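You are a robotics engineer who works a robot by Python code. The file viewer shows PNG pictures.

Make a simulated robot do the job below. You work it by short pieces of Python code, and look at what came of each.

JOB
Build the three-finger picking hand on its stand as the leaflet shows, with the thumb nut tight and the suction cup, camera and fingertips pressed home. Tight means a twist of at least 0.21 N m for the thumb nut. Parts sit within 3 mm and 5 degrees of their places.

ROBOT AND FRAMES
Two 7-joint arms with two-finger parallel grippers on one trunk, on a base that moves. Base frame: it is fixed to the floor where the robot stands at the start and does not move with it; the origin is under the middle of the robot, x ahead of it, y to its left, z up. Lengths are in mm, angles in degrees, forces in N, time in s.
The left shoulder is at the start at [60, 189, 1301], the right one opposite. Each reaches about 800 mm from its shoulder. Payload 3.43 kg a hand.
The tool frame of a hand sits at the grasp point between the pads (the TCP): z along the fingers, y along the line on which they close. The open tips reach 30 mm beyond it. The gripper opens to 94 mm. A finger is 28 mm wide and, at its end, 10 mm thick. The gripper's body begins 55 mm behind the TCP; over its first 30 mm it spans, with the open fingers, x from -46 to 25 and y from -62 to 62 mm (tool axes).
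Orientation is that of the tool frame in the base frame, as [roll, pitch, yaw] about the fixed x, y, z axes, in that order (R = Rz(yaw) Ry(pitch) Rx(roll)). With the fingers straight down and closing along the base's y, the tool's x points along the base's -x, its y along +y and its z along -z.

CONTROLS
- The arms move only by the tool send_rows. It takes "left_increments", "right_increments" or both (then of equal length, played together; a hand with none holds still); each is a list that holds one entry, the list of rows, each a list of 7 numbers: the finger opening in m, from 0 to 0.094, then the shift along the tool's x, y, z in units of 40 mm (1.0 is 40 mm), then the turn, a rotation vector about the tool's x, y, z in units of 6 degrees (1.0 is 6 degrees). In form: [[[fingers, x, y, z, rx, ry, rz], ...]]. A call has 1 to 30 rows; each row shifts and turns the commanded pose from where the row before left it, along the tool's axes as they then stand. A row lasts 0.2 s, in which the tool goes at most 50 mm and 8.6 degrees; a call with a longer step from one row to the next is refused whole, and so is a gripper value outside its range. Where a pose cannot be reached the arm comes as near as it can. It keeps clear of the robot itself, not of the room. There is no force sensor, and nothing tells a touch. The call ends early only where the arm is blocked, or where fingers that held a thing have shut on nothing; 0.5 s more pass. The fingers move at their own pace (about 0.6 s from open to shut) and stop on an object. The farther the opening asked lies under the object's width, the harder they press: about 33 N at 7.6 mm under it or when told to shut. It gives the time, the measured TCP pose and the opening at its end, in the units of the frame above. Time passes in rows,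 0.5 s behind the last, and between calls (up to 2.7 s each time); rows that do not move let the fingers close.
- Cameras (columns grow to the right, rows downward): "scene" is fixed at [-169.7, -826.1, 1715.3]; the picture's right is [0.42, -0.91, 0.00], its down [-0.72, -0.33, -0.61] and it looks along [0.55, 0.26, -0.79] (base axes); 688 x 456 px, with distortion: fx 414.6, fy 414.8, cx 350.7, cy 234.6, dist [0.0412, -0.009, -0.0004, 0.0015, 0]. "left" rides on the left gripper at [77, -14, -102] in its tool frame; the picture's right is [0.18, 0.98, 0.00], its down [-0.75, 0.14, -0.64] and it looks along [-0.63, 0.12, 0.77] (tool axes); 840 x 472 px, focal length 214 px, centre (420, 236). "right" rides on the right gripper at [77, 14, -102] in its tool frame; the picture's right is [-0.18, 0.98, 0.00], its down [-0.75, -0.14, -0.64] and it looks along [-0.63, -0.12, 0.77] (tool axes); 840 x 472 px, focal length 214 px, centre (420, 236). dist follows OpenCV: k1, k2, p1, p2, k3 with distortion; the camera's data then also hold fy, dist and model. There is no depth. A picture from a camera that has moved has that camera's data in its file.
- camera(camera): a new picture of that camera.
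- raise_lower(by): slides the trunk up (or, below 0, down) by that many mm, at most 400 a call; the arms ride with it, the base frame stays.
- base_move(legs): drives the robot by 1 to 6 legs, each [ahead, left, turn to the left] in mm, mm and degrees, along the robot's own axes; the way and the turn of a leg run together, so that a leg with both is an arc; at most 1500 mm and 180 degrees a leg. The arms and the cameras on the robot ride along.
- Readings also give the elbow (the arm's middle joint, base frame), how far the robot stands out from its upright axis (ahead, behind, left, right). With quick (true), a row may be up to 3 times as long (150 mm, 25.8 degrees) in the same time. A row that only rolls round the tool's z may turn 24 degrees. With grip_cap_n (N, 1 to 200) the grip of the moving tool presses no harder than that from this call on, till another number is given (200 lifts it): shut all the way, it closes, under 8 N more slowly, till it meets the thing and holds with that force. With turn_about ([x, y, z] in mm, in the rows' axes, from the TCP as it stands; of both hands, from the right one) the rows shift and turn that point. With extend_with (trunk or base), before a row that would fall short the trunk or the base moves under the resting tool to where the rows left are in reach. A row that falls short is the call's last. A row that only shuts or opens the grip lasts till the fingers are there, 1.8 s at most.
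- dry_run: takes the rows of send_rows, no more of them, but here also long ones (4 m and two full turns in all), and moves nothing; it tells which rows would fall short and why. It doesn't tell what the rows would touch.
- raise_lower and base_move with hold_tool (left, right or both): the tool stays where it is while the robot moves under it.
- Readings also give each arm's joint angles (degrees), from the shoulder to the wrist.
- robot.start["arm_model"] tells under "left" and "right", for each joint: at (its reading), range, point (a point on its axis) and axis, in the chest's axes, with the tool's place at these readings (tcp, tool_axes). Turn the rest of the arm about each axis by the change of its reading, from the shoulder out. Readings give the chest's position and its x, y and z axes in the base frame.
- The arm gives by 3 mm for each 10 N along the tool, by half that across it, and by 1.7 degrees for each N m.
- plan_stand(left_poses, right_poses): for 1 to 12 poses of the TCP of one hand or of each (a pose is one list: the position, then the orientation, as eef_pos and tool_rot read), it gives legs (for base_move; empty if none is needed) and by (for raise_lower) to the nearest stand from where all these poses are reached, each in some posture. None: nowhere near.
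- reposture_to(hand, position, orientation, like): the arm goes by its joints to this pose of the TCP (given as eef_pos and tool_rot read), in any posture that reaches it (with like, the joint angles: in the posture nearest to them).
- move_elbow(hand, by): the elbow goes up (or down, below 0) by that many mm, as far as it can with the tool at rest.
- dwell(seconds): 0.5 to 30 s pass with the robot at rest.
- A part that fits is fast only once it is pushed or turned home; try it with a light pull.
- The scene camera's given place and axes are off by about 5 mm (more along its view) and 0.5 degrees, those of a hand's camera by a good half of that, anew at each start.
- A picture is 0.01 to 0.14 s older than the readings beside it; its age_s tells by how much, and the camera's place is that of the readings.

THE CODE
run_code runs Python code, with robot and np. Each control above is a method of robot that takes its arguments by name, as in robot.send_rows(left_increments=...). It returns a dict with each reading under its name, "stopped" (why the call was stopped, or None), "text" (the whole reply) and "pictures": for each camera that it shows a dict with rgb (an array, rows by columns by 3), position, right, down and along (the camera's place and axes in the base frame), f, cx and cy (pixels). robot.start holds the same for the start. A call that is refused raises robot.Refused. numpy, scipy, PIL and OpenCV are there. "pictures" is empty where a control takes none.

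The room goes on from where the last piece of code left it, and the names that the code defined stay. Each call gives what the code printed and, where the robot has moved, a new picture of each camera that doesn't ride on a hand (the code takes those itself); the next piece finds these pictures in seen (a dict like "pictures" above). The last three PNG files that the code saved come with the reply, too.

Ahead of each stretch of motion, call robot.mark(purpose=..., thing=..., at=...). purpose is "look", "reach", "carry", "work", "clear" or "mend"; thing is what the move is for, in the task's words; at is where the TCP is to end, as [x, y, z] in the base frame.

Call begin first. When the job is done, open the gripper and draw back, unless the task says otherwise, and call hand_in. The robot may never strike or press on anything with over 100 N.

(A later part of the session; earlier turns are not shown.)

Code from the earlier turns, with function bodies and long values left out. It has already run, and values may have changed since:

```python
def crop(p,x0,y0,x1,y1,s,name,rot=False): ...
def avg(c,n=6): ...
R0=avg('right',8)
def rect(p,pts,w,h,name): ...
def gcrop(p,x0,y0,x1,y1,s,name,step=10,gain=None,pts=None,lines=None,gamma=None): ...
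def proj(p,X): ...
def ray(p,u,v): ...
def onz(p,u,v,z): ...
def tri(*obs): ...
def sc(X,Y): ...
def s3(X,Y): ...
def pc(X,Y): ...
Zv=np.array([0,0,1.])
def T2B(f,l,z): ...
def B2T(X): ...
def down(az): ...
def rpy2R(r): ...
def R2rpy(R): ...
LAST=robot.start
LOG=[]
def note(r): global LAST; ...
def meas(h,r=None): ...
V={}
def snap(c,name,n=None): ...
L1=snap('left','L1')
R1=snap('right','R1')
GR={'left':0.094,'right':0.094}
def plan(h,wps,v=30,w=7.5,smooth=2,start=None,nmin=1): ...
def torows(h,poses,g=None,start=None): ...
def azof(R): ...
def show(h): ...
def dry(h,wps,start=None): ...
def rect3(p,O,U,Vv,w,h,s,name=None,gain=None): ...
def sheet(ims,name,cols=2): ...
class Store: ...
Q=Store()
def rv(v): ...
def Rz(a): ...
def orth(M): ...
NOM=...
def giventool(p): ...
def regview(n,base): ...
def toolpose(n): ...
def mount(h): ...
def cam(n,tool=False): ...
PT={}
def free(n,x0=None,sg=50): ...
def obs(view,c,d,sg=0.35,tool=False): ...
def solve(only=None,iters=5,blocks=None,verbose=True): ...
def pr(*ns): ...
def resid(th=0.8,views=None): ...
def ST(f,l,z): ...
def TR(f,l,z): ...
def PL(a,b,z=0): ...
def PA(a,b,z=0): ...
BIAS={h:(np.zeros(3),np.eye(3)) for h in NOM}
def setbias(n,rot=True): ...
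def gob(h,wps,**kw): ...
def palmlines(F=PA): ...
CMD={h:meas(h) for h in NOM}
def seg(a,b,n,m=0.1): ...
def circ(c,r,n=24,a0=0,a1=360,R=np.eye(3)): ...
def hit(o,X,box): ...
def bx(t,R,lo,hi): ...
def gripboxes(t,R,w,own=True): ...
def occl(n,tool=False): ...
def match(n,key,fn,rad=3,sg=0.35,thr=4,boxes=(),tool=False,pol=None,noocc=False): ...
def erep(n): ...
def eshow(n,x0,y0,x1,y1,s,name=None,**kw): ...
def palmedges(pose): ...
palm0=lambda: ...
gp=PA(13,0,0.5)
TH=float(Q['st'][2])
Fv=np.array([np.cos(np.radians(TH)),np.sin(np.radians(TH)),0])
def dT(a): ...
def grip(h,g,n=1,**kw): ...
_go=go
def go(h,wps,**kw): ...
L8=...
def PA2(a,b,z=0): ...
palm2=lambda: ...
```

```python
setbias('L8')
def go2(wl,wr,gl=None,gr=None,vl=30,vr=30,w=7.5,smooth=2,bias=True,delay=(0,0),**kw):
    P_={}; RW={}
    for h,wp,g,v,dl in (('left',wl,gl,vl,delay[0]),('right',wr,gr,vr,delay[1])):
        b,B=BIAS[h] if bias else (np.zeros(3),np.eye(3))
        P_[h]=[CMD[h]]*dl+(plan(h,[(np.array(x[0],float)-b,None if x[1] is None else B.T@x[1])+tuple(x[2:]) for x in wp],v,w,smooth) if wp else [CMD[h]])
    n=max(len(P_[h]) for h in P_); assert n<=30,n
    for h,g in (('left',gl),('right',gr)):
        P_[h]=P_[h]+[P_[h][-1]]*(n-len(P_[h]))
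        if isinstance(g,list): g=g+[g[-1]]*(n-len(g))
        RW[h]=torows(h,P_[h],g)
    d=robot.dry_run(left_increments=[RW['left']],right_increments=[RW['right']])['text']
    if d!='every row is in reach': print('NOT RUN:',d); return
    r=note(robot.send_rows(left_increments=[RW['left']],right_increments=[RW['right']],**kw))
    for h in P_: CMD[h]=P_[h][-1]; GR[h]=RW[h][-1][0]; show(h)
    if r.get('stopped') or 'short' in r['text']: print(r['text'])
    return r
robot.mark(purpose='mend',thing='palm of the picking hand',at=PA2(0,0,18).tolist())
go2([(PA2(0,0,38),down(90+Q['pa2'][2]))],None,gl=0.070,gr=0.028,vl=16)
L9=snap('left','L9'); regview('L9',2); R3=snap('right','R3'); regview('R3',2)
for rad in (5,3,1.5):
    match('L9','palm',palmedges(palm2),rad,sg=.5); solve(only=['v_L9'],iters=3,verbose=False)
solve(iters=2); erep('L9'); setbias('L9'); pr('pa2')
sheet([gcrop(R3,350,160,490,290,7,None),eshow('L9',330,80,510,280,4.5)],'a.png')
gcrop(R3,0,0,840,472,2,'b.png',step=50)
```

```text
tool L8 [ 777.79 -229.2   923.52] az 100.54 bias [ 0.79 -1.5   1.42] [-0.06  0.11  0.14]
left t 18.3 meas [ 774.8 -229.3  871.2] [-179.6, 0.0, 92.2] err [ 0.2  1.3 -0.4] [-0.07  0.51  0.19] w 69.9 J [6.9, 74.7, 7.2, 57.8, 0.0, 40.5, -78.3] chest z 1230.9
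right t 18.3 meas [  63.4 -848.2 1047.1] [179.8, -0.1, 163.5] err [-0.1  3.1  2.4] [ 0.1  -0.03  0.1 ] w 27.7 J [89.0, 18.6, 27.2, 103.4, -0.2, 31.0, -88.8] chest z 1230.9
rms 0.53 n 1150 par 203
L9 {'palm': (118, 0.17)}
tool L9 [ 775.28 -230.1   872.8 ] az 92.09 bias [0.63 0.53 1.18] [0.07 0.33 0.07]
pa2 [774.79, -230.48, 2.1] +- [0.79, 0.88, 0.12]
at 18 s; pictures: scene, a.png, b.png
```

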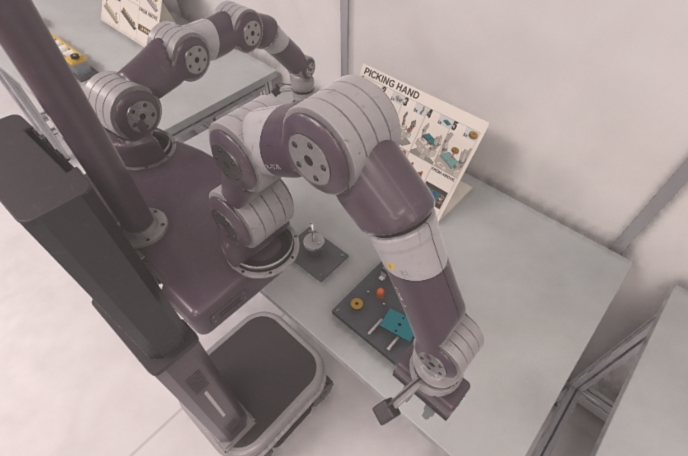

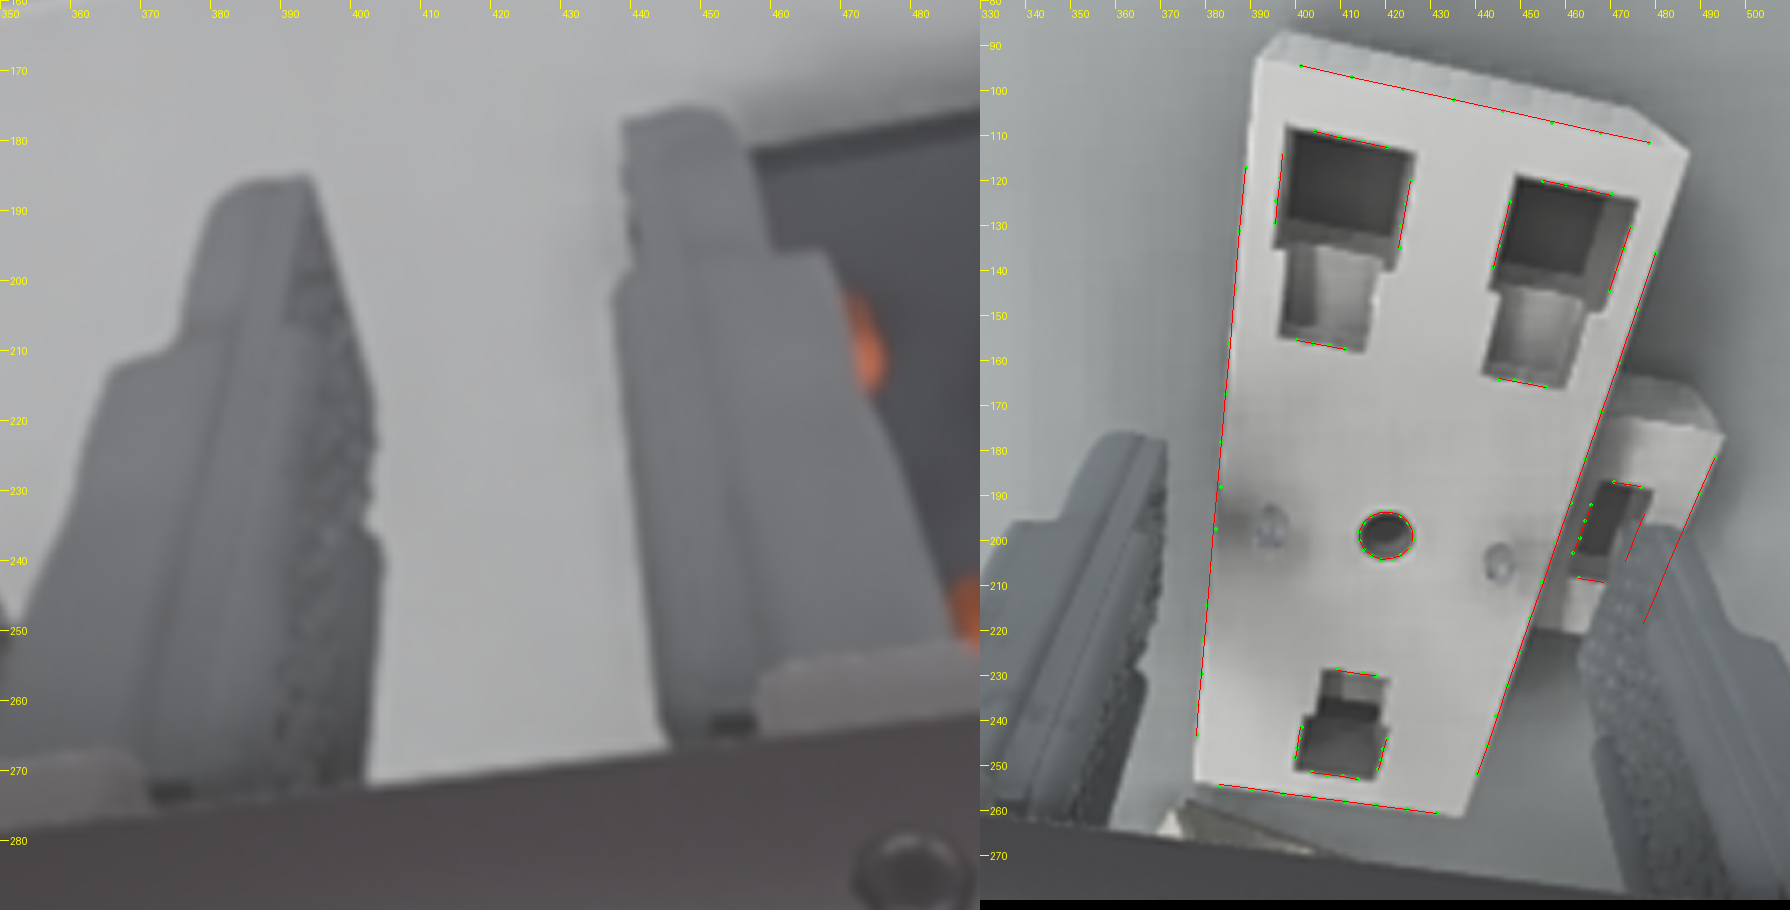

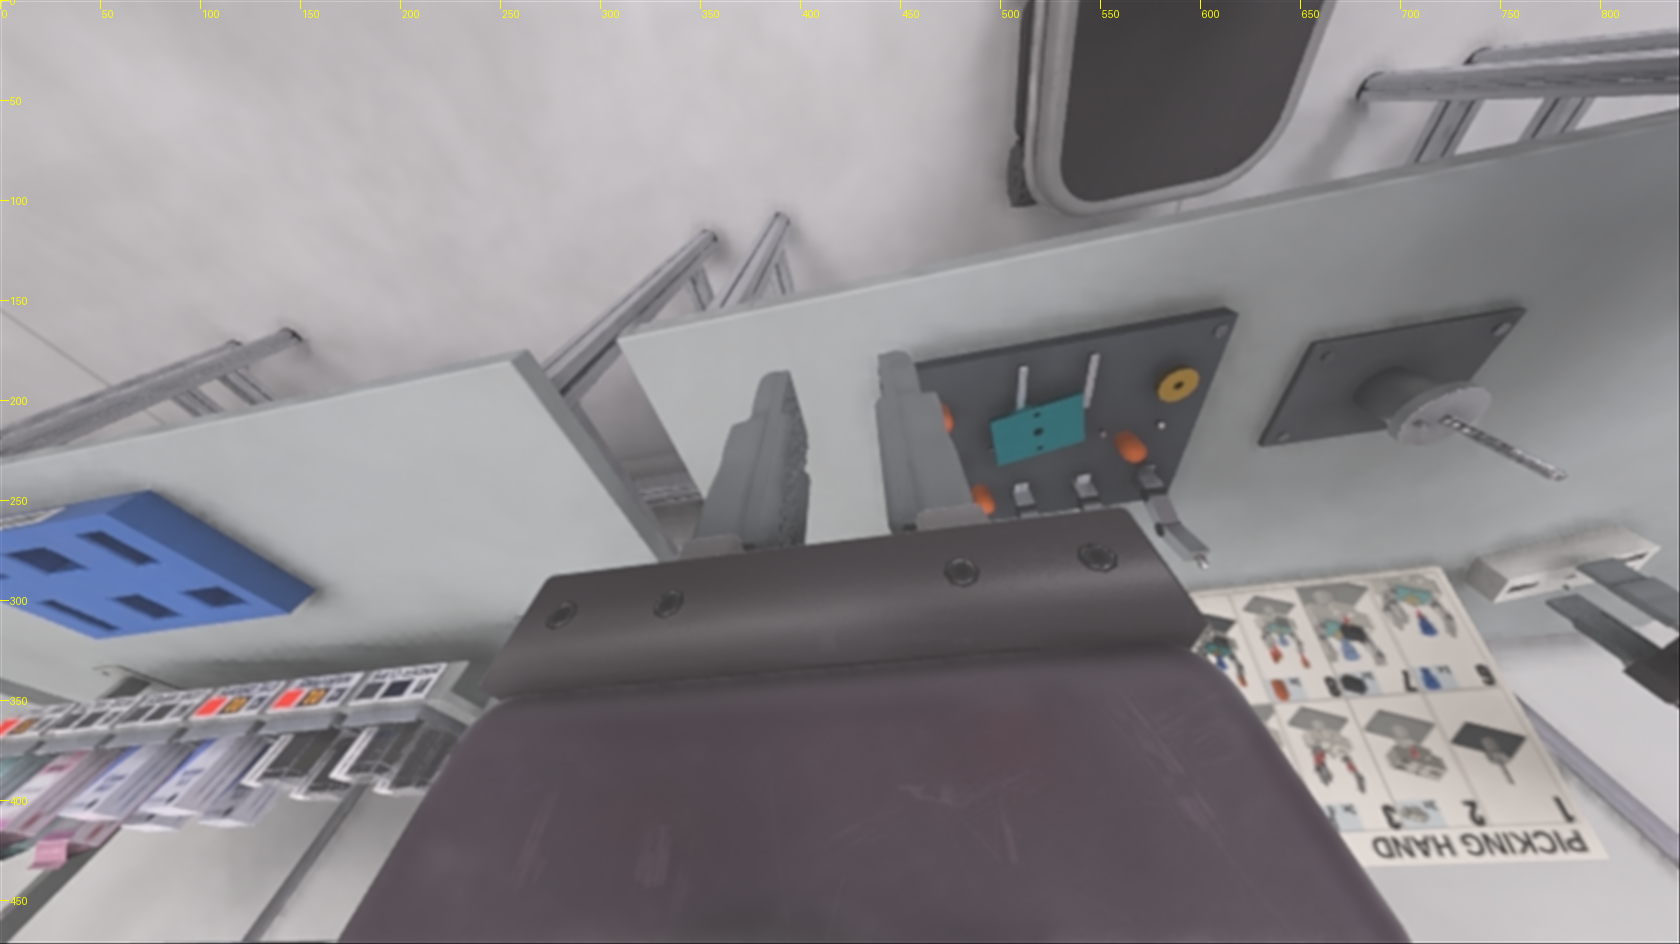

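```python
ims=[]
for p,pts in ((R0,[(347.5,193.2),(490.8,167.7)]),(R1,[(347.5,193.2),(490.8,167.7)]),(R3,[(394.3,184.7),(438.3,177.1)]),(L1,[(353.5,174.7),(490.7,198.5)]),(L8,[(371.5,178),(474.5,195.7)])):
    for u,v in pts:
        x0,y0=int(u)-15,int(v)-8; print(x0,y0)
        ims.append(gcrop(p,x0,y0,x0+30,y0+50,12,None,gain='auto'))
sheet(ims,'a.png',5)
```

```text
332 185
475 159
332 185
475 159
379 176
423 169
338 166
475 190
356 170
459 187
at 18 s; pictures: a.png
```

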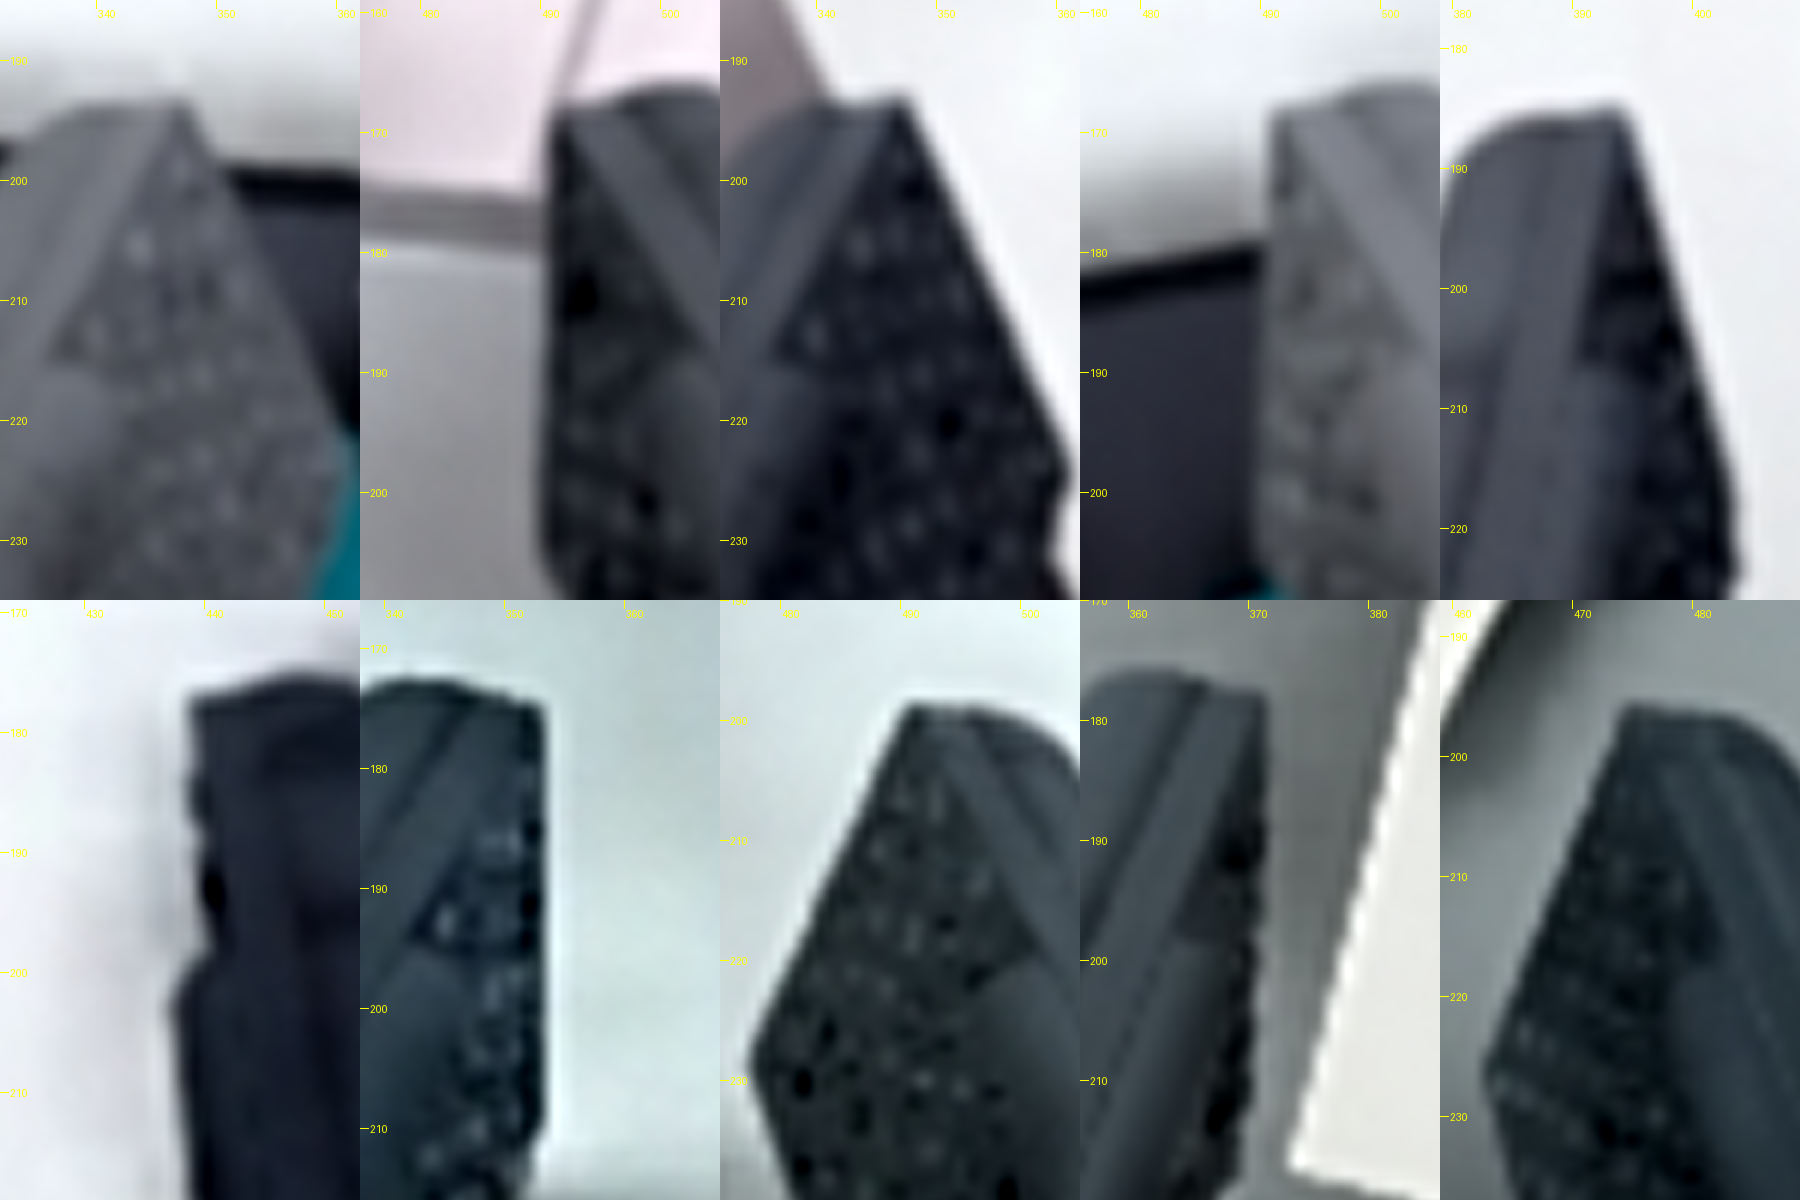

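```python
Q.add('gt',[13.7,30,0.9],np.array([1.,.3,1.]),True)
for tag,w in (('',94.05),('28',27.8),('70',69.95)):
    for a,an in ((1,'p'),(-1,'m')):
        PT['gn'+an+tag]=lambda a=a,w=w:np.array([Q['gt'][0],a*(w/2+Q['gt'][2]),Q['gt'][1]])
        PT['gf'+an+tag]=lambda a=a,w=w:np.array([-Q['gt'][0],a*(w/2+Q['gt'][2]),Q['gt'][1]])
obs('R0',(0,0,1),dict(gnm=(347.4,192.75),gnp=(490.9,168.0),gnm28=(394.5,184.5),gnp28=(438.7,177.1),gfm=(361.3,223.8,.5)),.2,tool=True)
obs('L1',(0,0,1),dict(gnm=(353.5,174.8),gnp=(490.25,198.5),gnm70=(371.75,178.1),gnp70=(474.25,195.4),gfp70=(462.4,226.3,.4)),.2,tool=True)
solve(iters=3); pr('gt','gs','mt_left','mt_right','mt_scene','zt','pad','ledge','pa2','st'); resid()
setbias('L9')
gp=PA2(0,0,18.2); print(gp)
gob('left',[(gp,down(90+Q['pa2'][2]))],v=9)
L10=snap('left','L10'); regview('L10',2)
for rad in (5,3,1.5):
    match('L10','palm',palmedges(palm2),rad,sg=.5); solve(only=['v_L10'],iters=3,verbose=False)
erep('L10'); setbias('L10')
eshow('L10',310,80,530,290,5,'a.png')
```

```text
rms 0.54 n 1160 par 203
gt [13.63, 30.01, 0.83] +- [0.1, 0.3, 0.12]
gs [24.47, -64.43, 21.58, 39.26] +- [0.42, 0.51, 0.18, 0.31]
mt_left [1.33, -2.1, -2.36, 0.7, 0.31, 0.07] +- [0.34, 0.2, 0.54, 0.08, 0.06, 0.05]
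mt_right [-1.97, -0.33, 1.38, -0.21, -0.06, -0.13] +- [0.35, 0.19, 0.53, 0.1, 0.08, 0.05]
mt_scene [-2.1, -2.11, 4.51, 0.47, 0.18, -0.9] +- [3.18, 3.32, 3.16, 0.15, 0.2, 0.14]
zt [801.13] +- [0.69]
pad [28.08, 62.14, 35.61] +- [0.09, 0.18, 0.54]
ledge [54.25, 21.86, -14.18] +- [0.2, 0.19, 0.19]
pa2 [774.57, -229.44, 2.13] +- [0.78, 0.83, 0.12]
st [379.05, -471.94, -15.92] +- [0.53, 0.48, 0.08]
L3  plNL[-1.  -0.1]
L4  pTmm[-0.8 -0.1]
S0  plFL[-0.8 -0.7]
tool L9 [ 775.2  -230.13  872.72] az 92.09 bias [0.55 0.5  1.09] [0.08 0.33 0.07]
[ 774.57 -229.44  854.94]
left t 19.3 meas [ 775.4 -230.1  853.5] [179.7, 0.1, 92.2] err [ 1.4 -0.2 -0.4] [-0.01  0.03  0.15] w 69.9 J [7.0, 77.1, 7.5, 56.3, 0.1, 38.8, -78.5] chest z 1230.9
L10 {'palm': (92, 0.2)}
tool L10 [ 774.42 -229.61  854.5 ] az 92.08 bias [0.4  0.33 0.65] [-0.04  0.1   0.03]
at 19 s; pictures: scene, a.png
```

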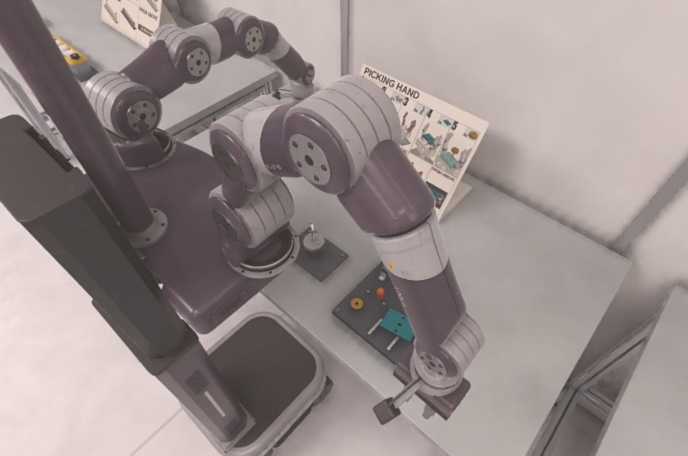

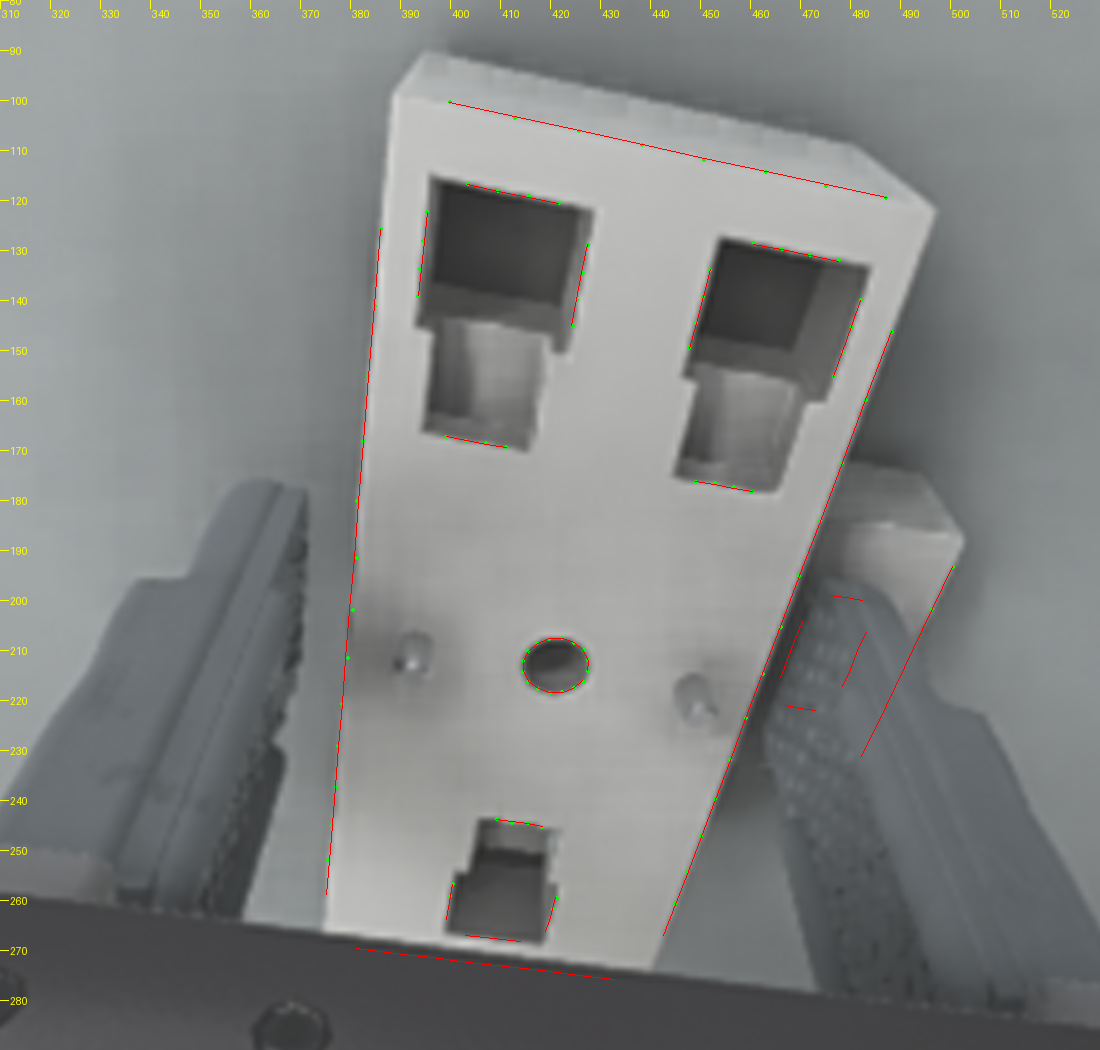

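```python
grip('left',0.0,3)
L11=snap('left','L11'); regview('L11',2)
Rp=np.array([[0,1,0],[1,0,0],[0,0,-1.]])
def inhand(par,R0):
    def f():
        q=Q[par]; return q[:3],rv(q[3:])@R0
    return f
def fitpalmhand(n,x0=[0,0,17.8,0,0,0]):
    Q.add('h_'+n,x0,np.array([5,5,5,3,3,3]),True)
    for rad in (4,2.5,1.5):
        match(n,'palmh',palmedges(inhand('h_'+n,Rp)),rad,sg=.5,tool=True); solve(only=['h_'+n],iters=3,verbose=False)
    erep(n); pr('h_'+n)
fitpalmhand('L11')
eshow('L11',310,80,530,290,5,'a.png')
```

```text
left t 20.3 meas [ 775.2 -230.5  853.9] [179.7, 0.1, 92.2] err [ 1.2 -0.6  0. ] [-0.01  0.03  0.15] w 56.1 J [6.9, 77.0, 7.6, 56.4, 0.1, 38.7, -78.4] chest z 1230.9
L11 {'palmh': (81, 0.2)}
h_L11 [0.19, -0.07, 17.98, 0.37, 0.08, 0.02] +- [0.08, 0.07, 0.19, 0.32, 0.27, 0.09]
at 20 s; pictures: scene, a.png
```

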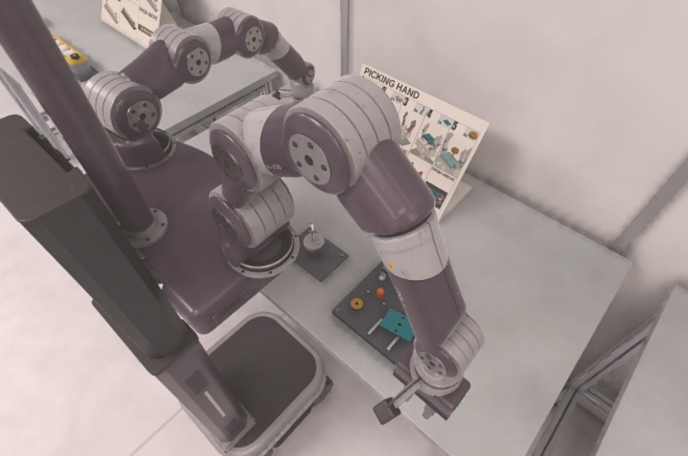

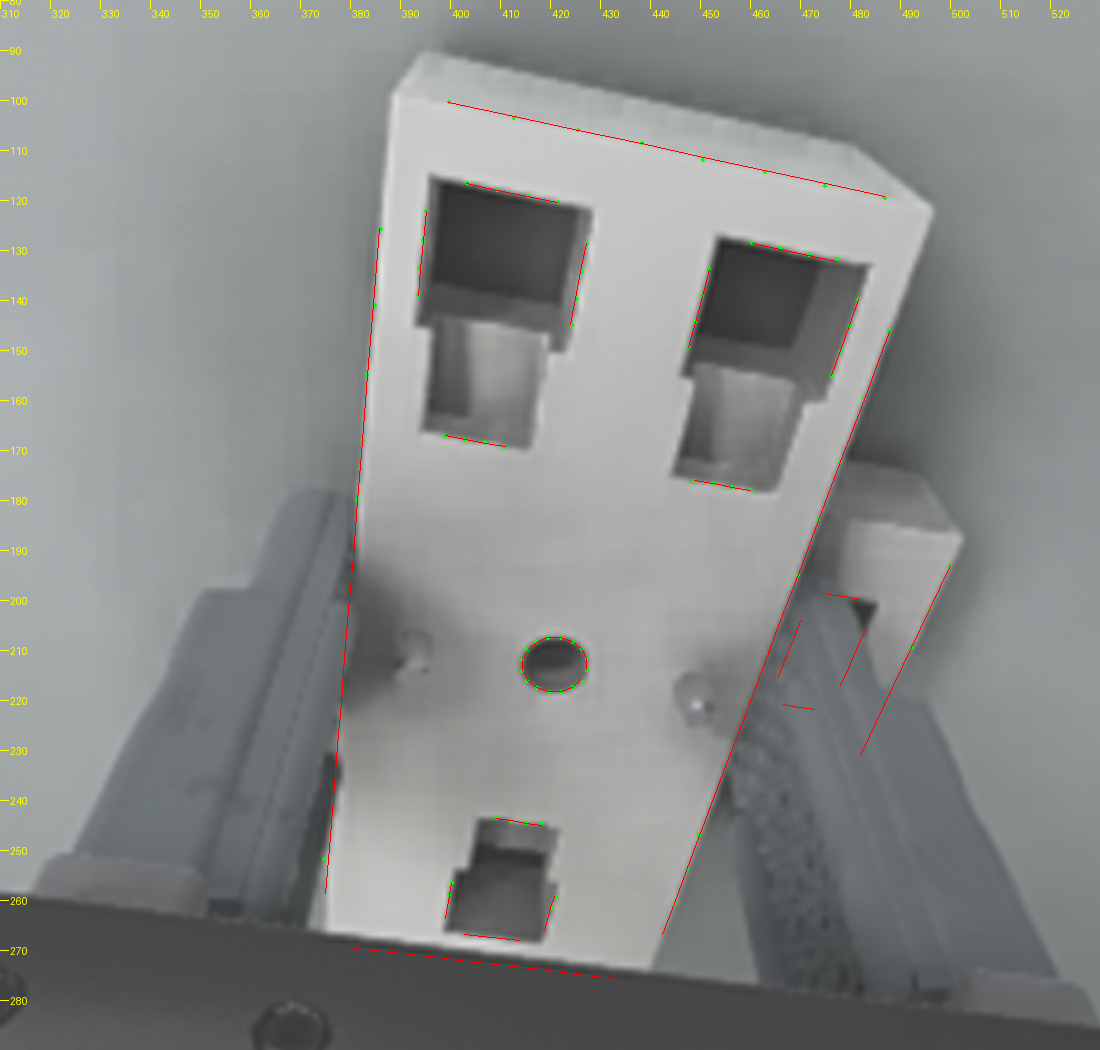

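```python
robot.mark(purpose='carry',thing='palm of the picking hand',at=ST(0,0,114).tolist())
p0=CMD['left'][0].copy()
r=go('left',[(p0+[0,0,14],None)],v=5)
L12=snap('left','L12'); regview('L12',2); fitpalmhand('L12')
eshow('L12',310,80,530,290,4,'a.png')
```

```text
left t 21.4 meas [ 773.8 -227.8  866.3] [179.8, 0.0, 92.2] err [-0.2  2.1 -1.6] [0.09 0.13 0.15] w 56.1 J [6.9, 74.6, 7.8, 58.1, 0.0, 39.2, -78.3] chest z 1230.9
L12 {'palmh': (79, 0.21)}
h_L12 [0.16, -0.05, 18.04, 0.36, 0.09, 0.01] +- [0.09, 0.07, 0.2, 0.32, 0.27, 0.09]
at 21 s; pictures: scene, a.png
```

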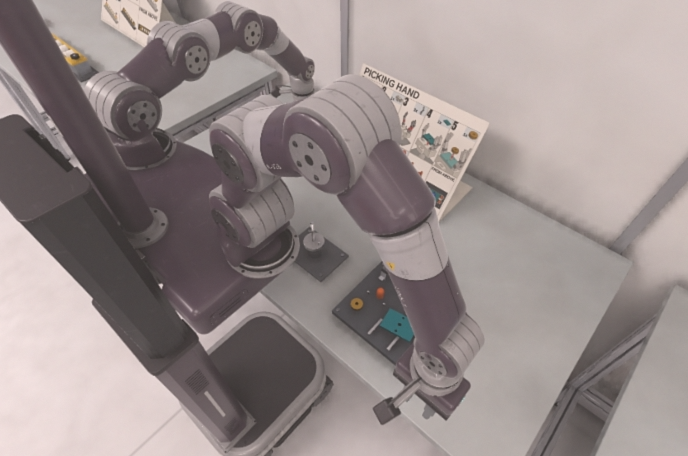

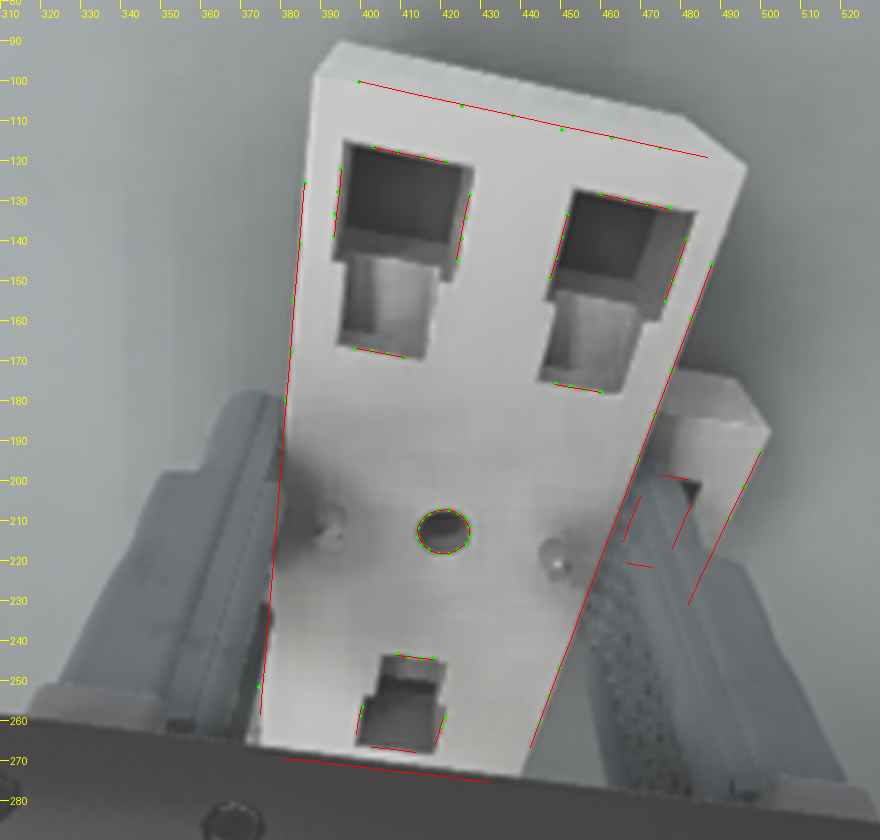

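```python
p0=CMD['left'][0].copy()
r=go('left',[(p0+[-5,0,40],down(95),20),(p0+[-70,0,150],down(130))],v=28)
if not r['stopped']:
    r=note(robot.base_move(legs=[[-133,-97,0]])); print(r['text'])
    CMD={h:meas(h) for h in NOM}
    L13=snap('left','L13'); regview('L13',3); R4=snap('right','R4'); regview('R4',3); fitpalmhand('L13')
    gcrop(L13,0,0,840,472,2,'a.png',step=50)
    print(B2T(CMD['left'][0]),B2T(CMD['right'][0]),B2T(ST(0,0,0)),B2T(LAST['chest position']))
```

```text
left t 23.5 meas [ 704. -231. 1017.] [-179.9, -0.3, 129.8] err [-0.  -1.1 -0.9] [ 0.17  0.27 -0.2 ] w 56.1 J [5.4, 40.9, 13.7, 87.5, -0.1, 38.2, -38.9] chest z 1230.9
t: 25.6
left_eef_pos: [550.4, -286.0, 1016.4]
left_tool_rot: [-179.9, -0.3, 129.8]
left_gripper_width: 56.1
left_joint angles: [5.4, 40.9, 13.7, 87.5, -0.1, 38.2, -38.9]
left_elbow: [361.4, -247.6, 1415.3]
right_eef_pos: [-91.9, -905.4, 1049.3]
right_tool_rot: [179.8, -0.1, 163.5]
right_gripper_width: 27.7
right_joint angles: [88.9, 18.6, 27.2, 103.3, -0.3, 31.1, -88.6]
right_elbow: [-47.4, -744.3, 1467.6]
trunk travel left (down, up): [-803.0, 187.0]
robot x, y, heading: [-2.9, -364.5, -16.6]
stands out: [554.0, 265.0, 284.0, 594.0]
chest position: [0.4, -362.7, 1230.3]
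chest axes: [[0.9584, -0.2854, -0.0014], [0.2854, 0.9584, 0.0006], [0.0011, -0.001, 1.0]]
L13 {'palmh': (79, 0.43)}
h_L13 [-0.2, 0.12, 18.62, 0.06, 0.07, -0.08] +- [0.09, 0.07, 0.2, 0.37, 0.28, 0.09]
[ 607.81 -123.7  1016.4 ] [ 160.5  -895.79 1049.3 ] [ 494.17 -349.57  801.13] [ 100.08 -348.62 1230.3 ]
at 26 s; pictures: scene, a.png
```

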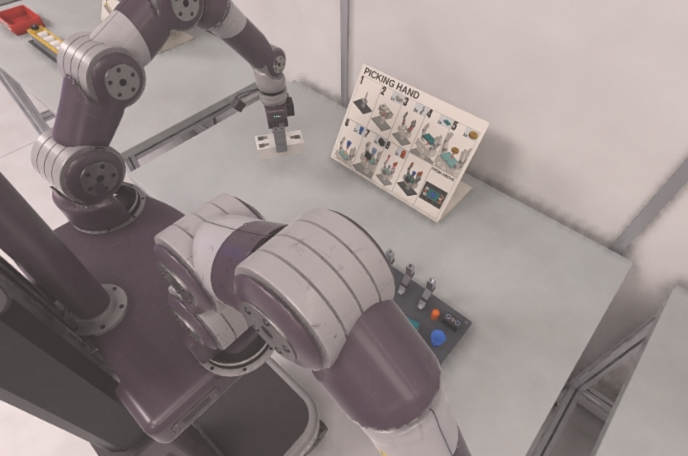

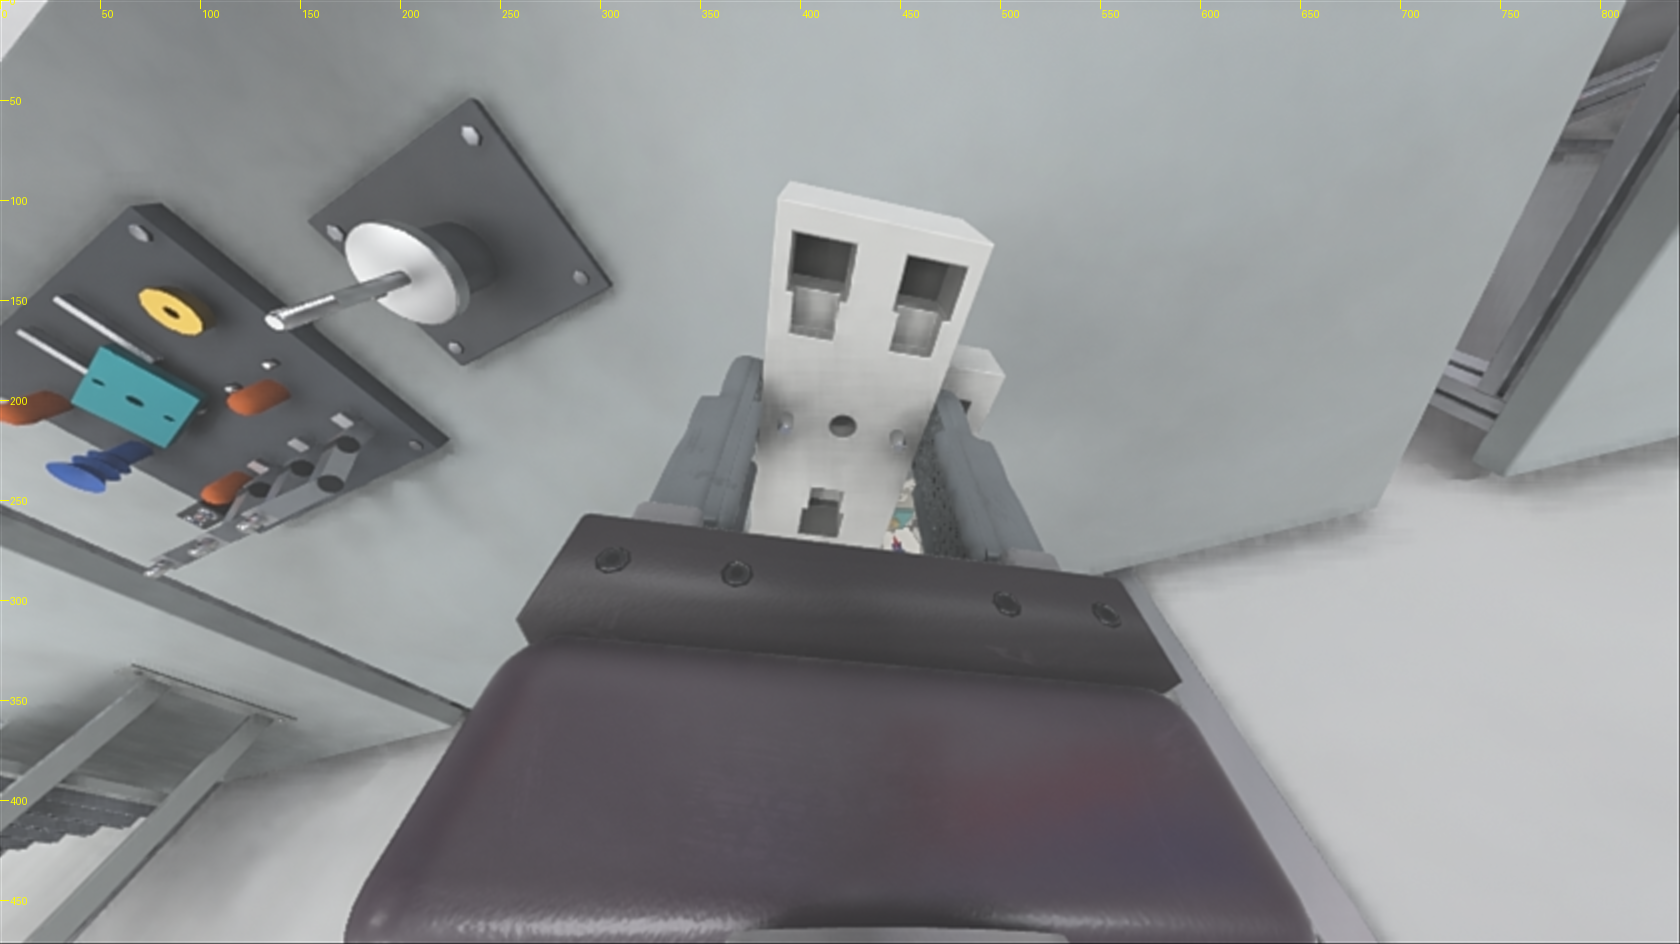

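```python
def boxedges(n,pose,dims,step=10,minw=3.,tool=False,inner=True,bottom=True,vert=False):
    """dims()->(lo,hi) in local frame. Chooses visible edges as seen now; top/bottom edges run counter-clockwise from above"""
    c=cam(n,tool); t,R=pose(); lo,hi=[np.array(x,float) for x in dims()]; o=R.T@(c['position']-t)
    cs=[(0,0),(1,0),(1,1),(0,1)]; vis=[o[1]<lo[1],o[0]>hi[0],o[1]>hi[1],o[0]<lo[0]]; E=[]; pol=[]
    def P_(k,lo,hi): return lo+(hi-lo)*np.array(k)
    for i in range(4):
        a,b=cs[i],cs[(i+1)%4]; Ln=np.linalg.norm(P_(a+(0,),lo,hi)-P_(b+(0,),lo,hi)); m=int(np.clip(Ln/step,3,20))
        if not vis[i]: E.append((a+(1,),b+(1,),m)); pol.append(1)
        else:
            u=proj(c,np.array([P_(a+(1,),lo,hi),P_(b+(1,),lo,hi),(P_(a+(0,),lo,hi)+P_(b+(0,),lo,hi))/2])@R.T+t)
            d=u[1]-u[0]; d/=np.linalg.norm(d); e=u[2]-u[0]; w=abs(d[0]*e[1]-d[1]*e[0])
            if bottom: E.append((a+(0,),b+(0,),m)); pol.append(1)
            if w>minw and inner: E.append((a+(1,),b+(1,),m)); pol.append(-1)
        if vert and (vis[i] or vis[i-1]): E.append((a+(0,),a+(1,),int(np.clip((hi[2]-lo[2])/step,3,20)))); pol.append(0)
    def fn():
        t,R=pose(); lo,hi=[np.array(x,float) for x in dims()]
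        return [seg(P_(a,lo,hi),P_(b,lo,hi),m,min(.2,.7/m))@R.T+t for a,b,m in E]
    return fn,pol
stpose=lambda:(ST(0,0,0),Rz(Q['st'][2])); trpose=lambda:(TR(0,0,0),Rz(Q['tr'][2]))
Q.add('fl',[28,61,52,20,4],np.array([3,5,5,3,.5]))  # flange radius, top, underside, column radius, stud radius
Q.add('nutr',16.5,2); Q.add('plt',6,2)
def cylsil(n,axis,r,m=8,tool=False):
    a,b=axis(); d=np.cross(b-a,(a+b)/2-cam(n,tool)['position']); d/=np.linalg.norm(d)
    return lambda:[seg(axis()[0]+s*r()*d,axis()[1]+s*r()*d,m,.05) for s in (1,-1)]
STATE=dict(palm=False,tray={'f0','f1','f2','plate','nut','cup','camera','t0','t1','t2'},on=set())
TIPS={'t0':T2B(493,-563,0),'t1':T2B(540,-702,0),'t2':T2B(425,-742,0)}; CUP0=T2B(490,-737,0)
def worldboxes(skip=()):
    B=[]; R=Rz(TH); z0=Q['zt']*Zv
    if 'stand' not in skip:
        B+=[bx(ST(0,0,0),R,[-22,-22,0],[22,22,60]),bx(ST(0,0,0),R,[-30,-30,50],[30,30,63]),bx(ST(0,0,0),R,[-6,-6,60],[6,6,134])]
    if STATE['palm'] and 'palm' not in skip: B+=[bx(ST(0,0,0),R,[-30,-64,58],[30,64,99]),bx(ST(0,0,0),R,[-56,-24,58],[0,24,85])]
    for k in STATE['tray']:
        if k in skip: continue
        if k[0]=='f': c=PT['dU'+k[1]]()*[1,1,0]+z0; B.append(bx(c,R,[-26,-19,10],[10,3,128]))
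        elif k=='plate': B.append(bx(PL(0,0),Rz(Q['pl'][3]),[-28,-42,-9],[28,42,2]))
        elif k=='nut': B.append(bx(PT['nut'](),R,[-18,-18,-14],[18,18,2]))
        elif k=='cup': B.append(bx(CUP0+z0,R,[-20,-20,10],[20,20,72]))
        elif k=='camera': B.append(bx(PT['lensM'](),R,[-13,-24,-28],[13,24,3]))
        else: B.append(bx(TIPS[k]*[1,1,0]+z0,R,[-14,-14,10],[14,14,55]))
    for k in STATE['on']:
        if k in skip: continue
        B+=[bx(ST(0,0,0),R,*b) for b in ONBOX[k]]
    return B
ONBOX={}
def world(n,rad=3,extra=()):
    extra=list(extra)
    fn,pol=boxedges(n,stpose,lambda:([-Q['std'][0],-Q['std'][1],0],Q['std'][:3]),step=8)
    match(n,'stand',fn,rad,sg=.5,pol=pol,boxes=worldboxes()+extra+[bx(*trpose(),[-101,-136,0],[101,136,17])],thr=3)
    fn,pol=boxedges(n,trpose,lambda:([-Q['trd'][0],-Q['trd'][1],0],Q['trd'][:3]),step=13)
    match(n,'tray',fn,rad,sg=.5,pol=pol,boxes=worldboxes()+extra,thr=3)
    if not STATE['palm']:
        match(n,'flange',lambda:[circ(ST(0,0,Q['fl'][1]),Q['fl'][0],28)],rad,sg=.6,boxes=extra+[bx(*stpose(),[-6,-6,62],[6,6,134])],thr=5)
    if 'nut' in STATE['tray']:
        match(n,'nut',lambda:[circ(PT['nut'](),Q['nutr'],16)],rad,sg=.6,boxes=worldboxes(['nut'])+extra)
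    if 'plate' in STATE['tray']:
        match(n,'plate',lambda:[seg(PT['pl'+a](),PT['pl'+b](),6) for a,b in (('NL','NR'),('NR','FR'),('FR','FL'),('FL','NL'))],rad,sg=.6,boxes=worldboxes(['plate'])+extra,pol=[-1]*4)
def locate(n,extra=(),rads=(6,3,1.8)):
    for rad in rads:
        world(n,rad,extra); solve(only=['v_'+n],iters=3,verbose=False)
def heldbox(n,h,lo,hi):
    t,R=toolpose(n) if V[n]['cam']==h else meas(h,V[n]['rd']); return bx(t,R,lo,hi)
for n in ('R3','R4','L8'): locate(n)
pb=lambda n:[heldbox(n,'left',[-64,-30,16],[64,30,56]),heldbox(n,'left',[-24,0,30],[24,56,56])]
locate('L13',pb('L13'))
for it in range(2):
    for n in ('L0','L1','L2','L3','L4','L8','R0','R1','R2','R3','R4','S0'): world(n,2)
    world('L13',2,pb('L13'))
    solve(iters=2)
for n in ('L0','L1','L2','L3','L4','L8','L13','R0','R1','R2','R3','R4','S0'): erep(n)
pr('st','std','tr','trd','fl','stud','zt','nutr','pl','pld','mt_left','mt_right','in_left','in_right','v_L13','v_R3','v_R4')
eshow('L13',0,40,320,300,5,'a.png')
```

```text
rms 0.52 n 3192 par 254
rms 0.51 n 3221 par 254
L0 {'stand': (46, 0.09), 'tray': (25, 0.26), 'flange': (23, 0.49)}
L1 {'stand': (62, 0.21), 'tray': (34, 0.13), 'flange': (28, 0.24), 'nut': (16, 0.11), 'plate': (18, 0.15)}
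L2 {'stand': (62, 0.19), 'tray': (31, 0.16), 'flange': (28, 0.23), 'nut': (11, 0.12), 'plate': (16, 0.26)}
L3 {'stand': (46, 0.13), 'tray': (31, 0.14), 'flange': (24, 0.43), 'nut': (16, 0.2)}
L4 {'palm': (124, 0.51), 'stand': (54, 0.24), 'flange': (13, 0.39)}
L8 {'palm': (127, 0.11), 'stand': (63, 0.28), 'tray': (20, 0.2), 'flange': (12, 0.57), 'nut': (14, 0.57), 'plate': (4, 0.81)}
L13 {'palmh': (79, 0.37), 'stand': (53, 0.28), 'tray': (52, 0.2), 'flange': (25, 0.47), 'nut': (16, 0.18), 'plate': (21, 0.63)}
R0 {'stand': (32, 0.12), 'tray': (49, 0.18), 'flange': (7, 0.36), 'nut': (16, 0.08), 'plate': (4, 0.25)}
R1 {'stand': (49, 0.14), 'tray': (51, 0.13), 'flange': (21, 0.34), 'nut': (11, 0.16), 'plate': (7, 0.27)}
R2 {'stand': (56, 0.19), 'tray': (42, 0.11), 'flange': (16, 0.36), 'nut': (11, 0.17), 'plate': (6, 0.41)}
R3 {'stand': (63, 0.21), 'tray': (50, 0.08), 'flange': (17, 0.27), 'nut': (16, 0.11), 'plate': (23, 0.59)}
R4 {'stand': (63, 0.22), 'tray': (53, 0.08), 'flange': (24, 0.43), 'nut': (16, 0.15), 'plate': (4, 0.82)}
S0 {'stand': (38, 0.09), 'tray': (60, 0.07), 'flange': (23, 0.42), 'nut': (16, 0.15), 'plate': (22, 0.34)}
st [379.48, -471.82, -15.88] +- [0.41, 0.39, 0.06]
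std [54.5, 74.35, 6.62, 42.04, 62.0, 9.95] +- [0.06, 0.08, 0.09, 0.11, 0.13, 0.17]
tr [300.15, -750.48, -15.89] +- [0.49, 0.47, 0.06]
trd [99.83, 135.04, 14.96, 88.98, 123.87, 17.75] +- [0.12, 0.15, 0.12, 0.2, 0.22, 0.25]
fl [27.31, 58.76, 52.0, 20.0, 4.0] +- [0.06, 0.12, 5.0, 3.0, 0.5]
stud [131.03] +- [0.33]
zt [801.38] +- [0.59]
nutr [14.91] +- [0.08]
pl [270.85, -755.6, 831.95, -6.43] +- [0.5, 0.47, 0.61, 0.14]
pld [26.14, 39.84, 18.95] +- [0.09, 0.11, 0.17]
mt_left [1.32, -2.09, -2.46, 0.72, 0.29, 0.05] +- [0.31, 0.17, 0.52, 0.06, 0.05, 0.04]
mt_right [-1.96, -0.31, 1.4, -0.19, -0.04, -0.17] +- [0.32, 0.16, 0.51, 0.08, 0.06, 0.05]
in_left [0.0006, 0.0527, 0.0911] +- [0.0, 0.18, 0.23]
in_right [-0.0001, 0.2424, -0.181] +- [0.0, 0.23, 0.26]
v_L13 [-0.89, 0.4, -1.85, -0.1, 0.08, 0.02] +- [0.5, 0.49, 0.55, 0.06, 0.08, 0.05]
v_R3 [-0.71, 0.63, 0.75, -0.01, 0.03, 0.01] +- [0.63, 0.6, 0.72, 0.07, 0.09, 0.06]
v_R4 [0.3, -0.3, 1.1, -0.1, -0.03, 0.07] +- [0.73, 0.69, 0.77, 0.07, 0.09, 0.07]
at 26 s; pictures: a.png
```

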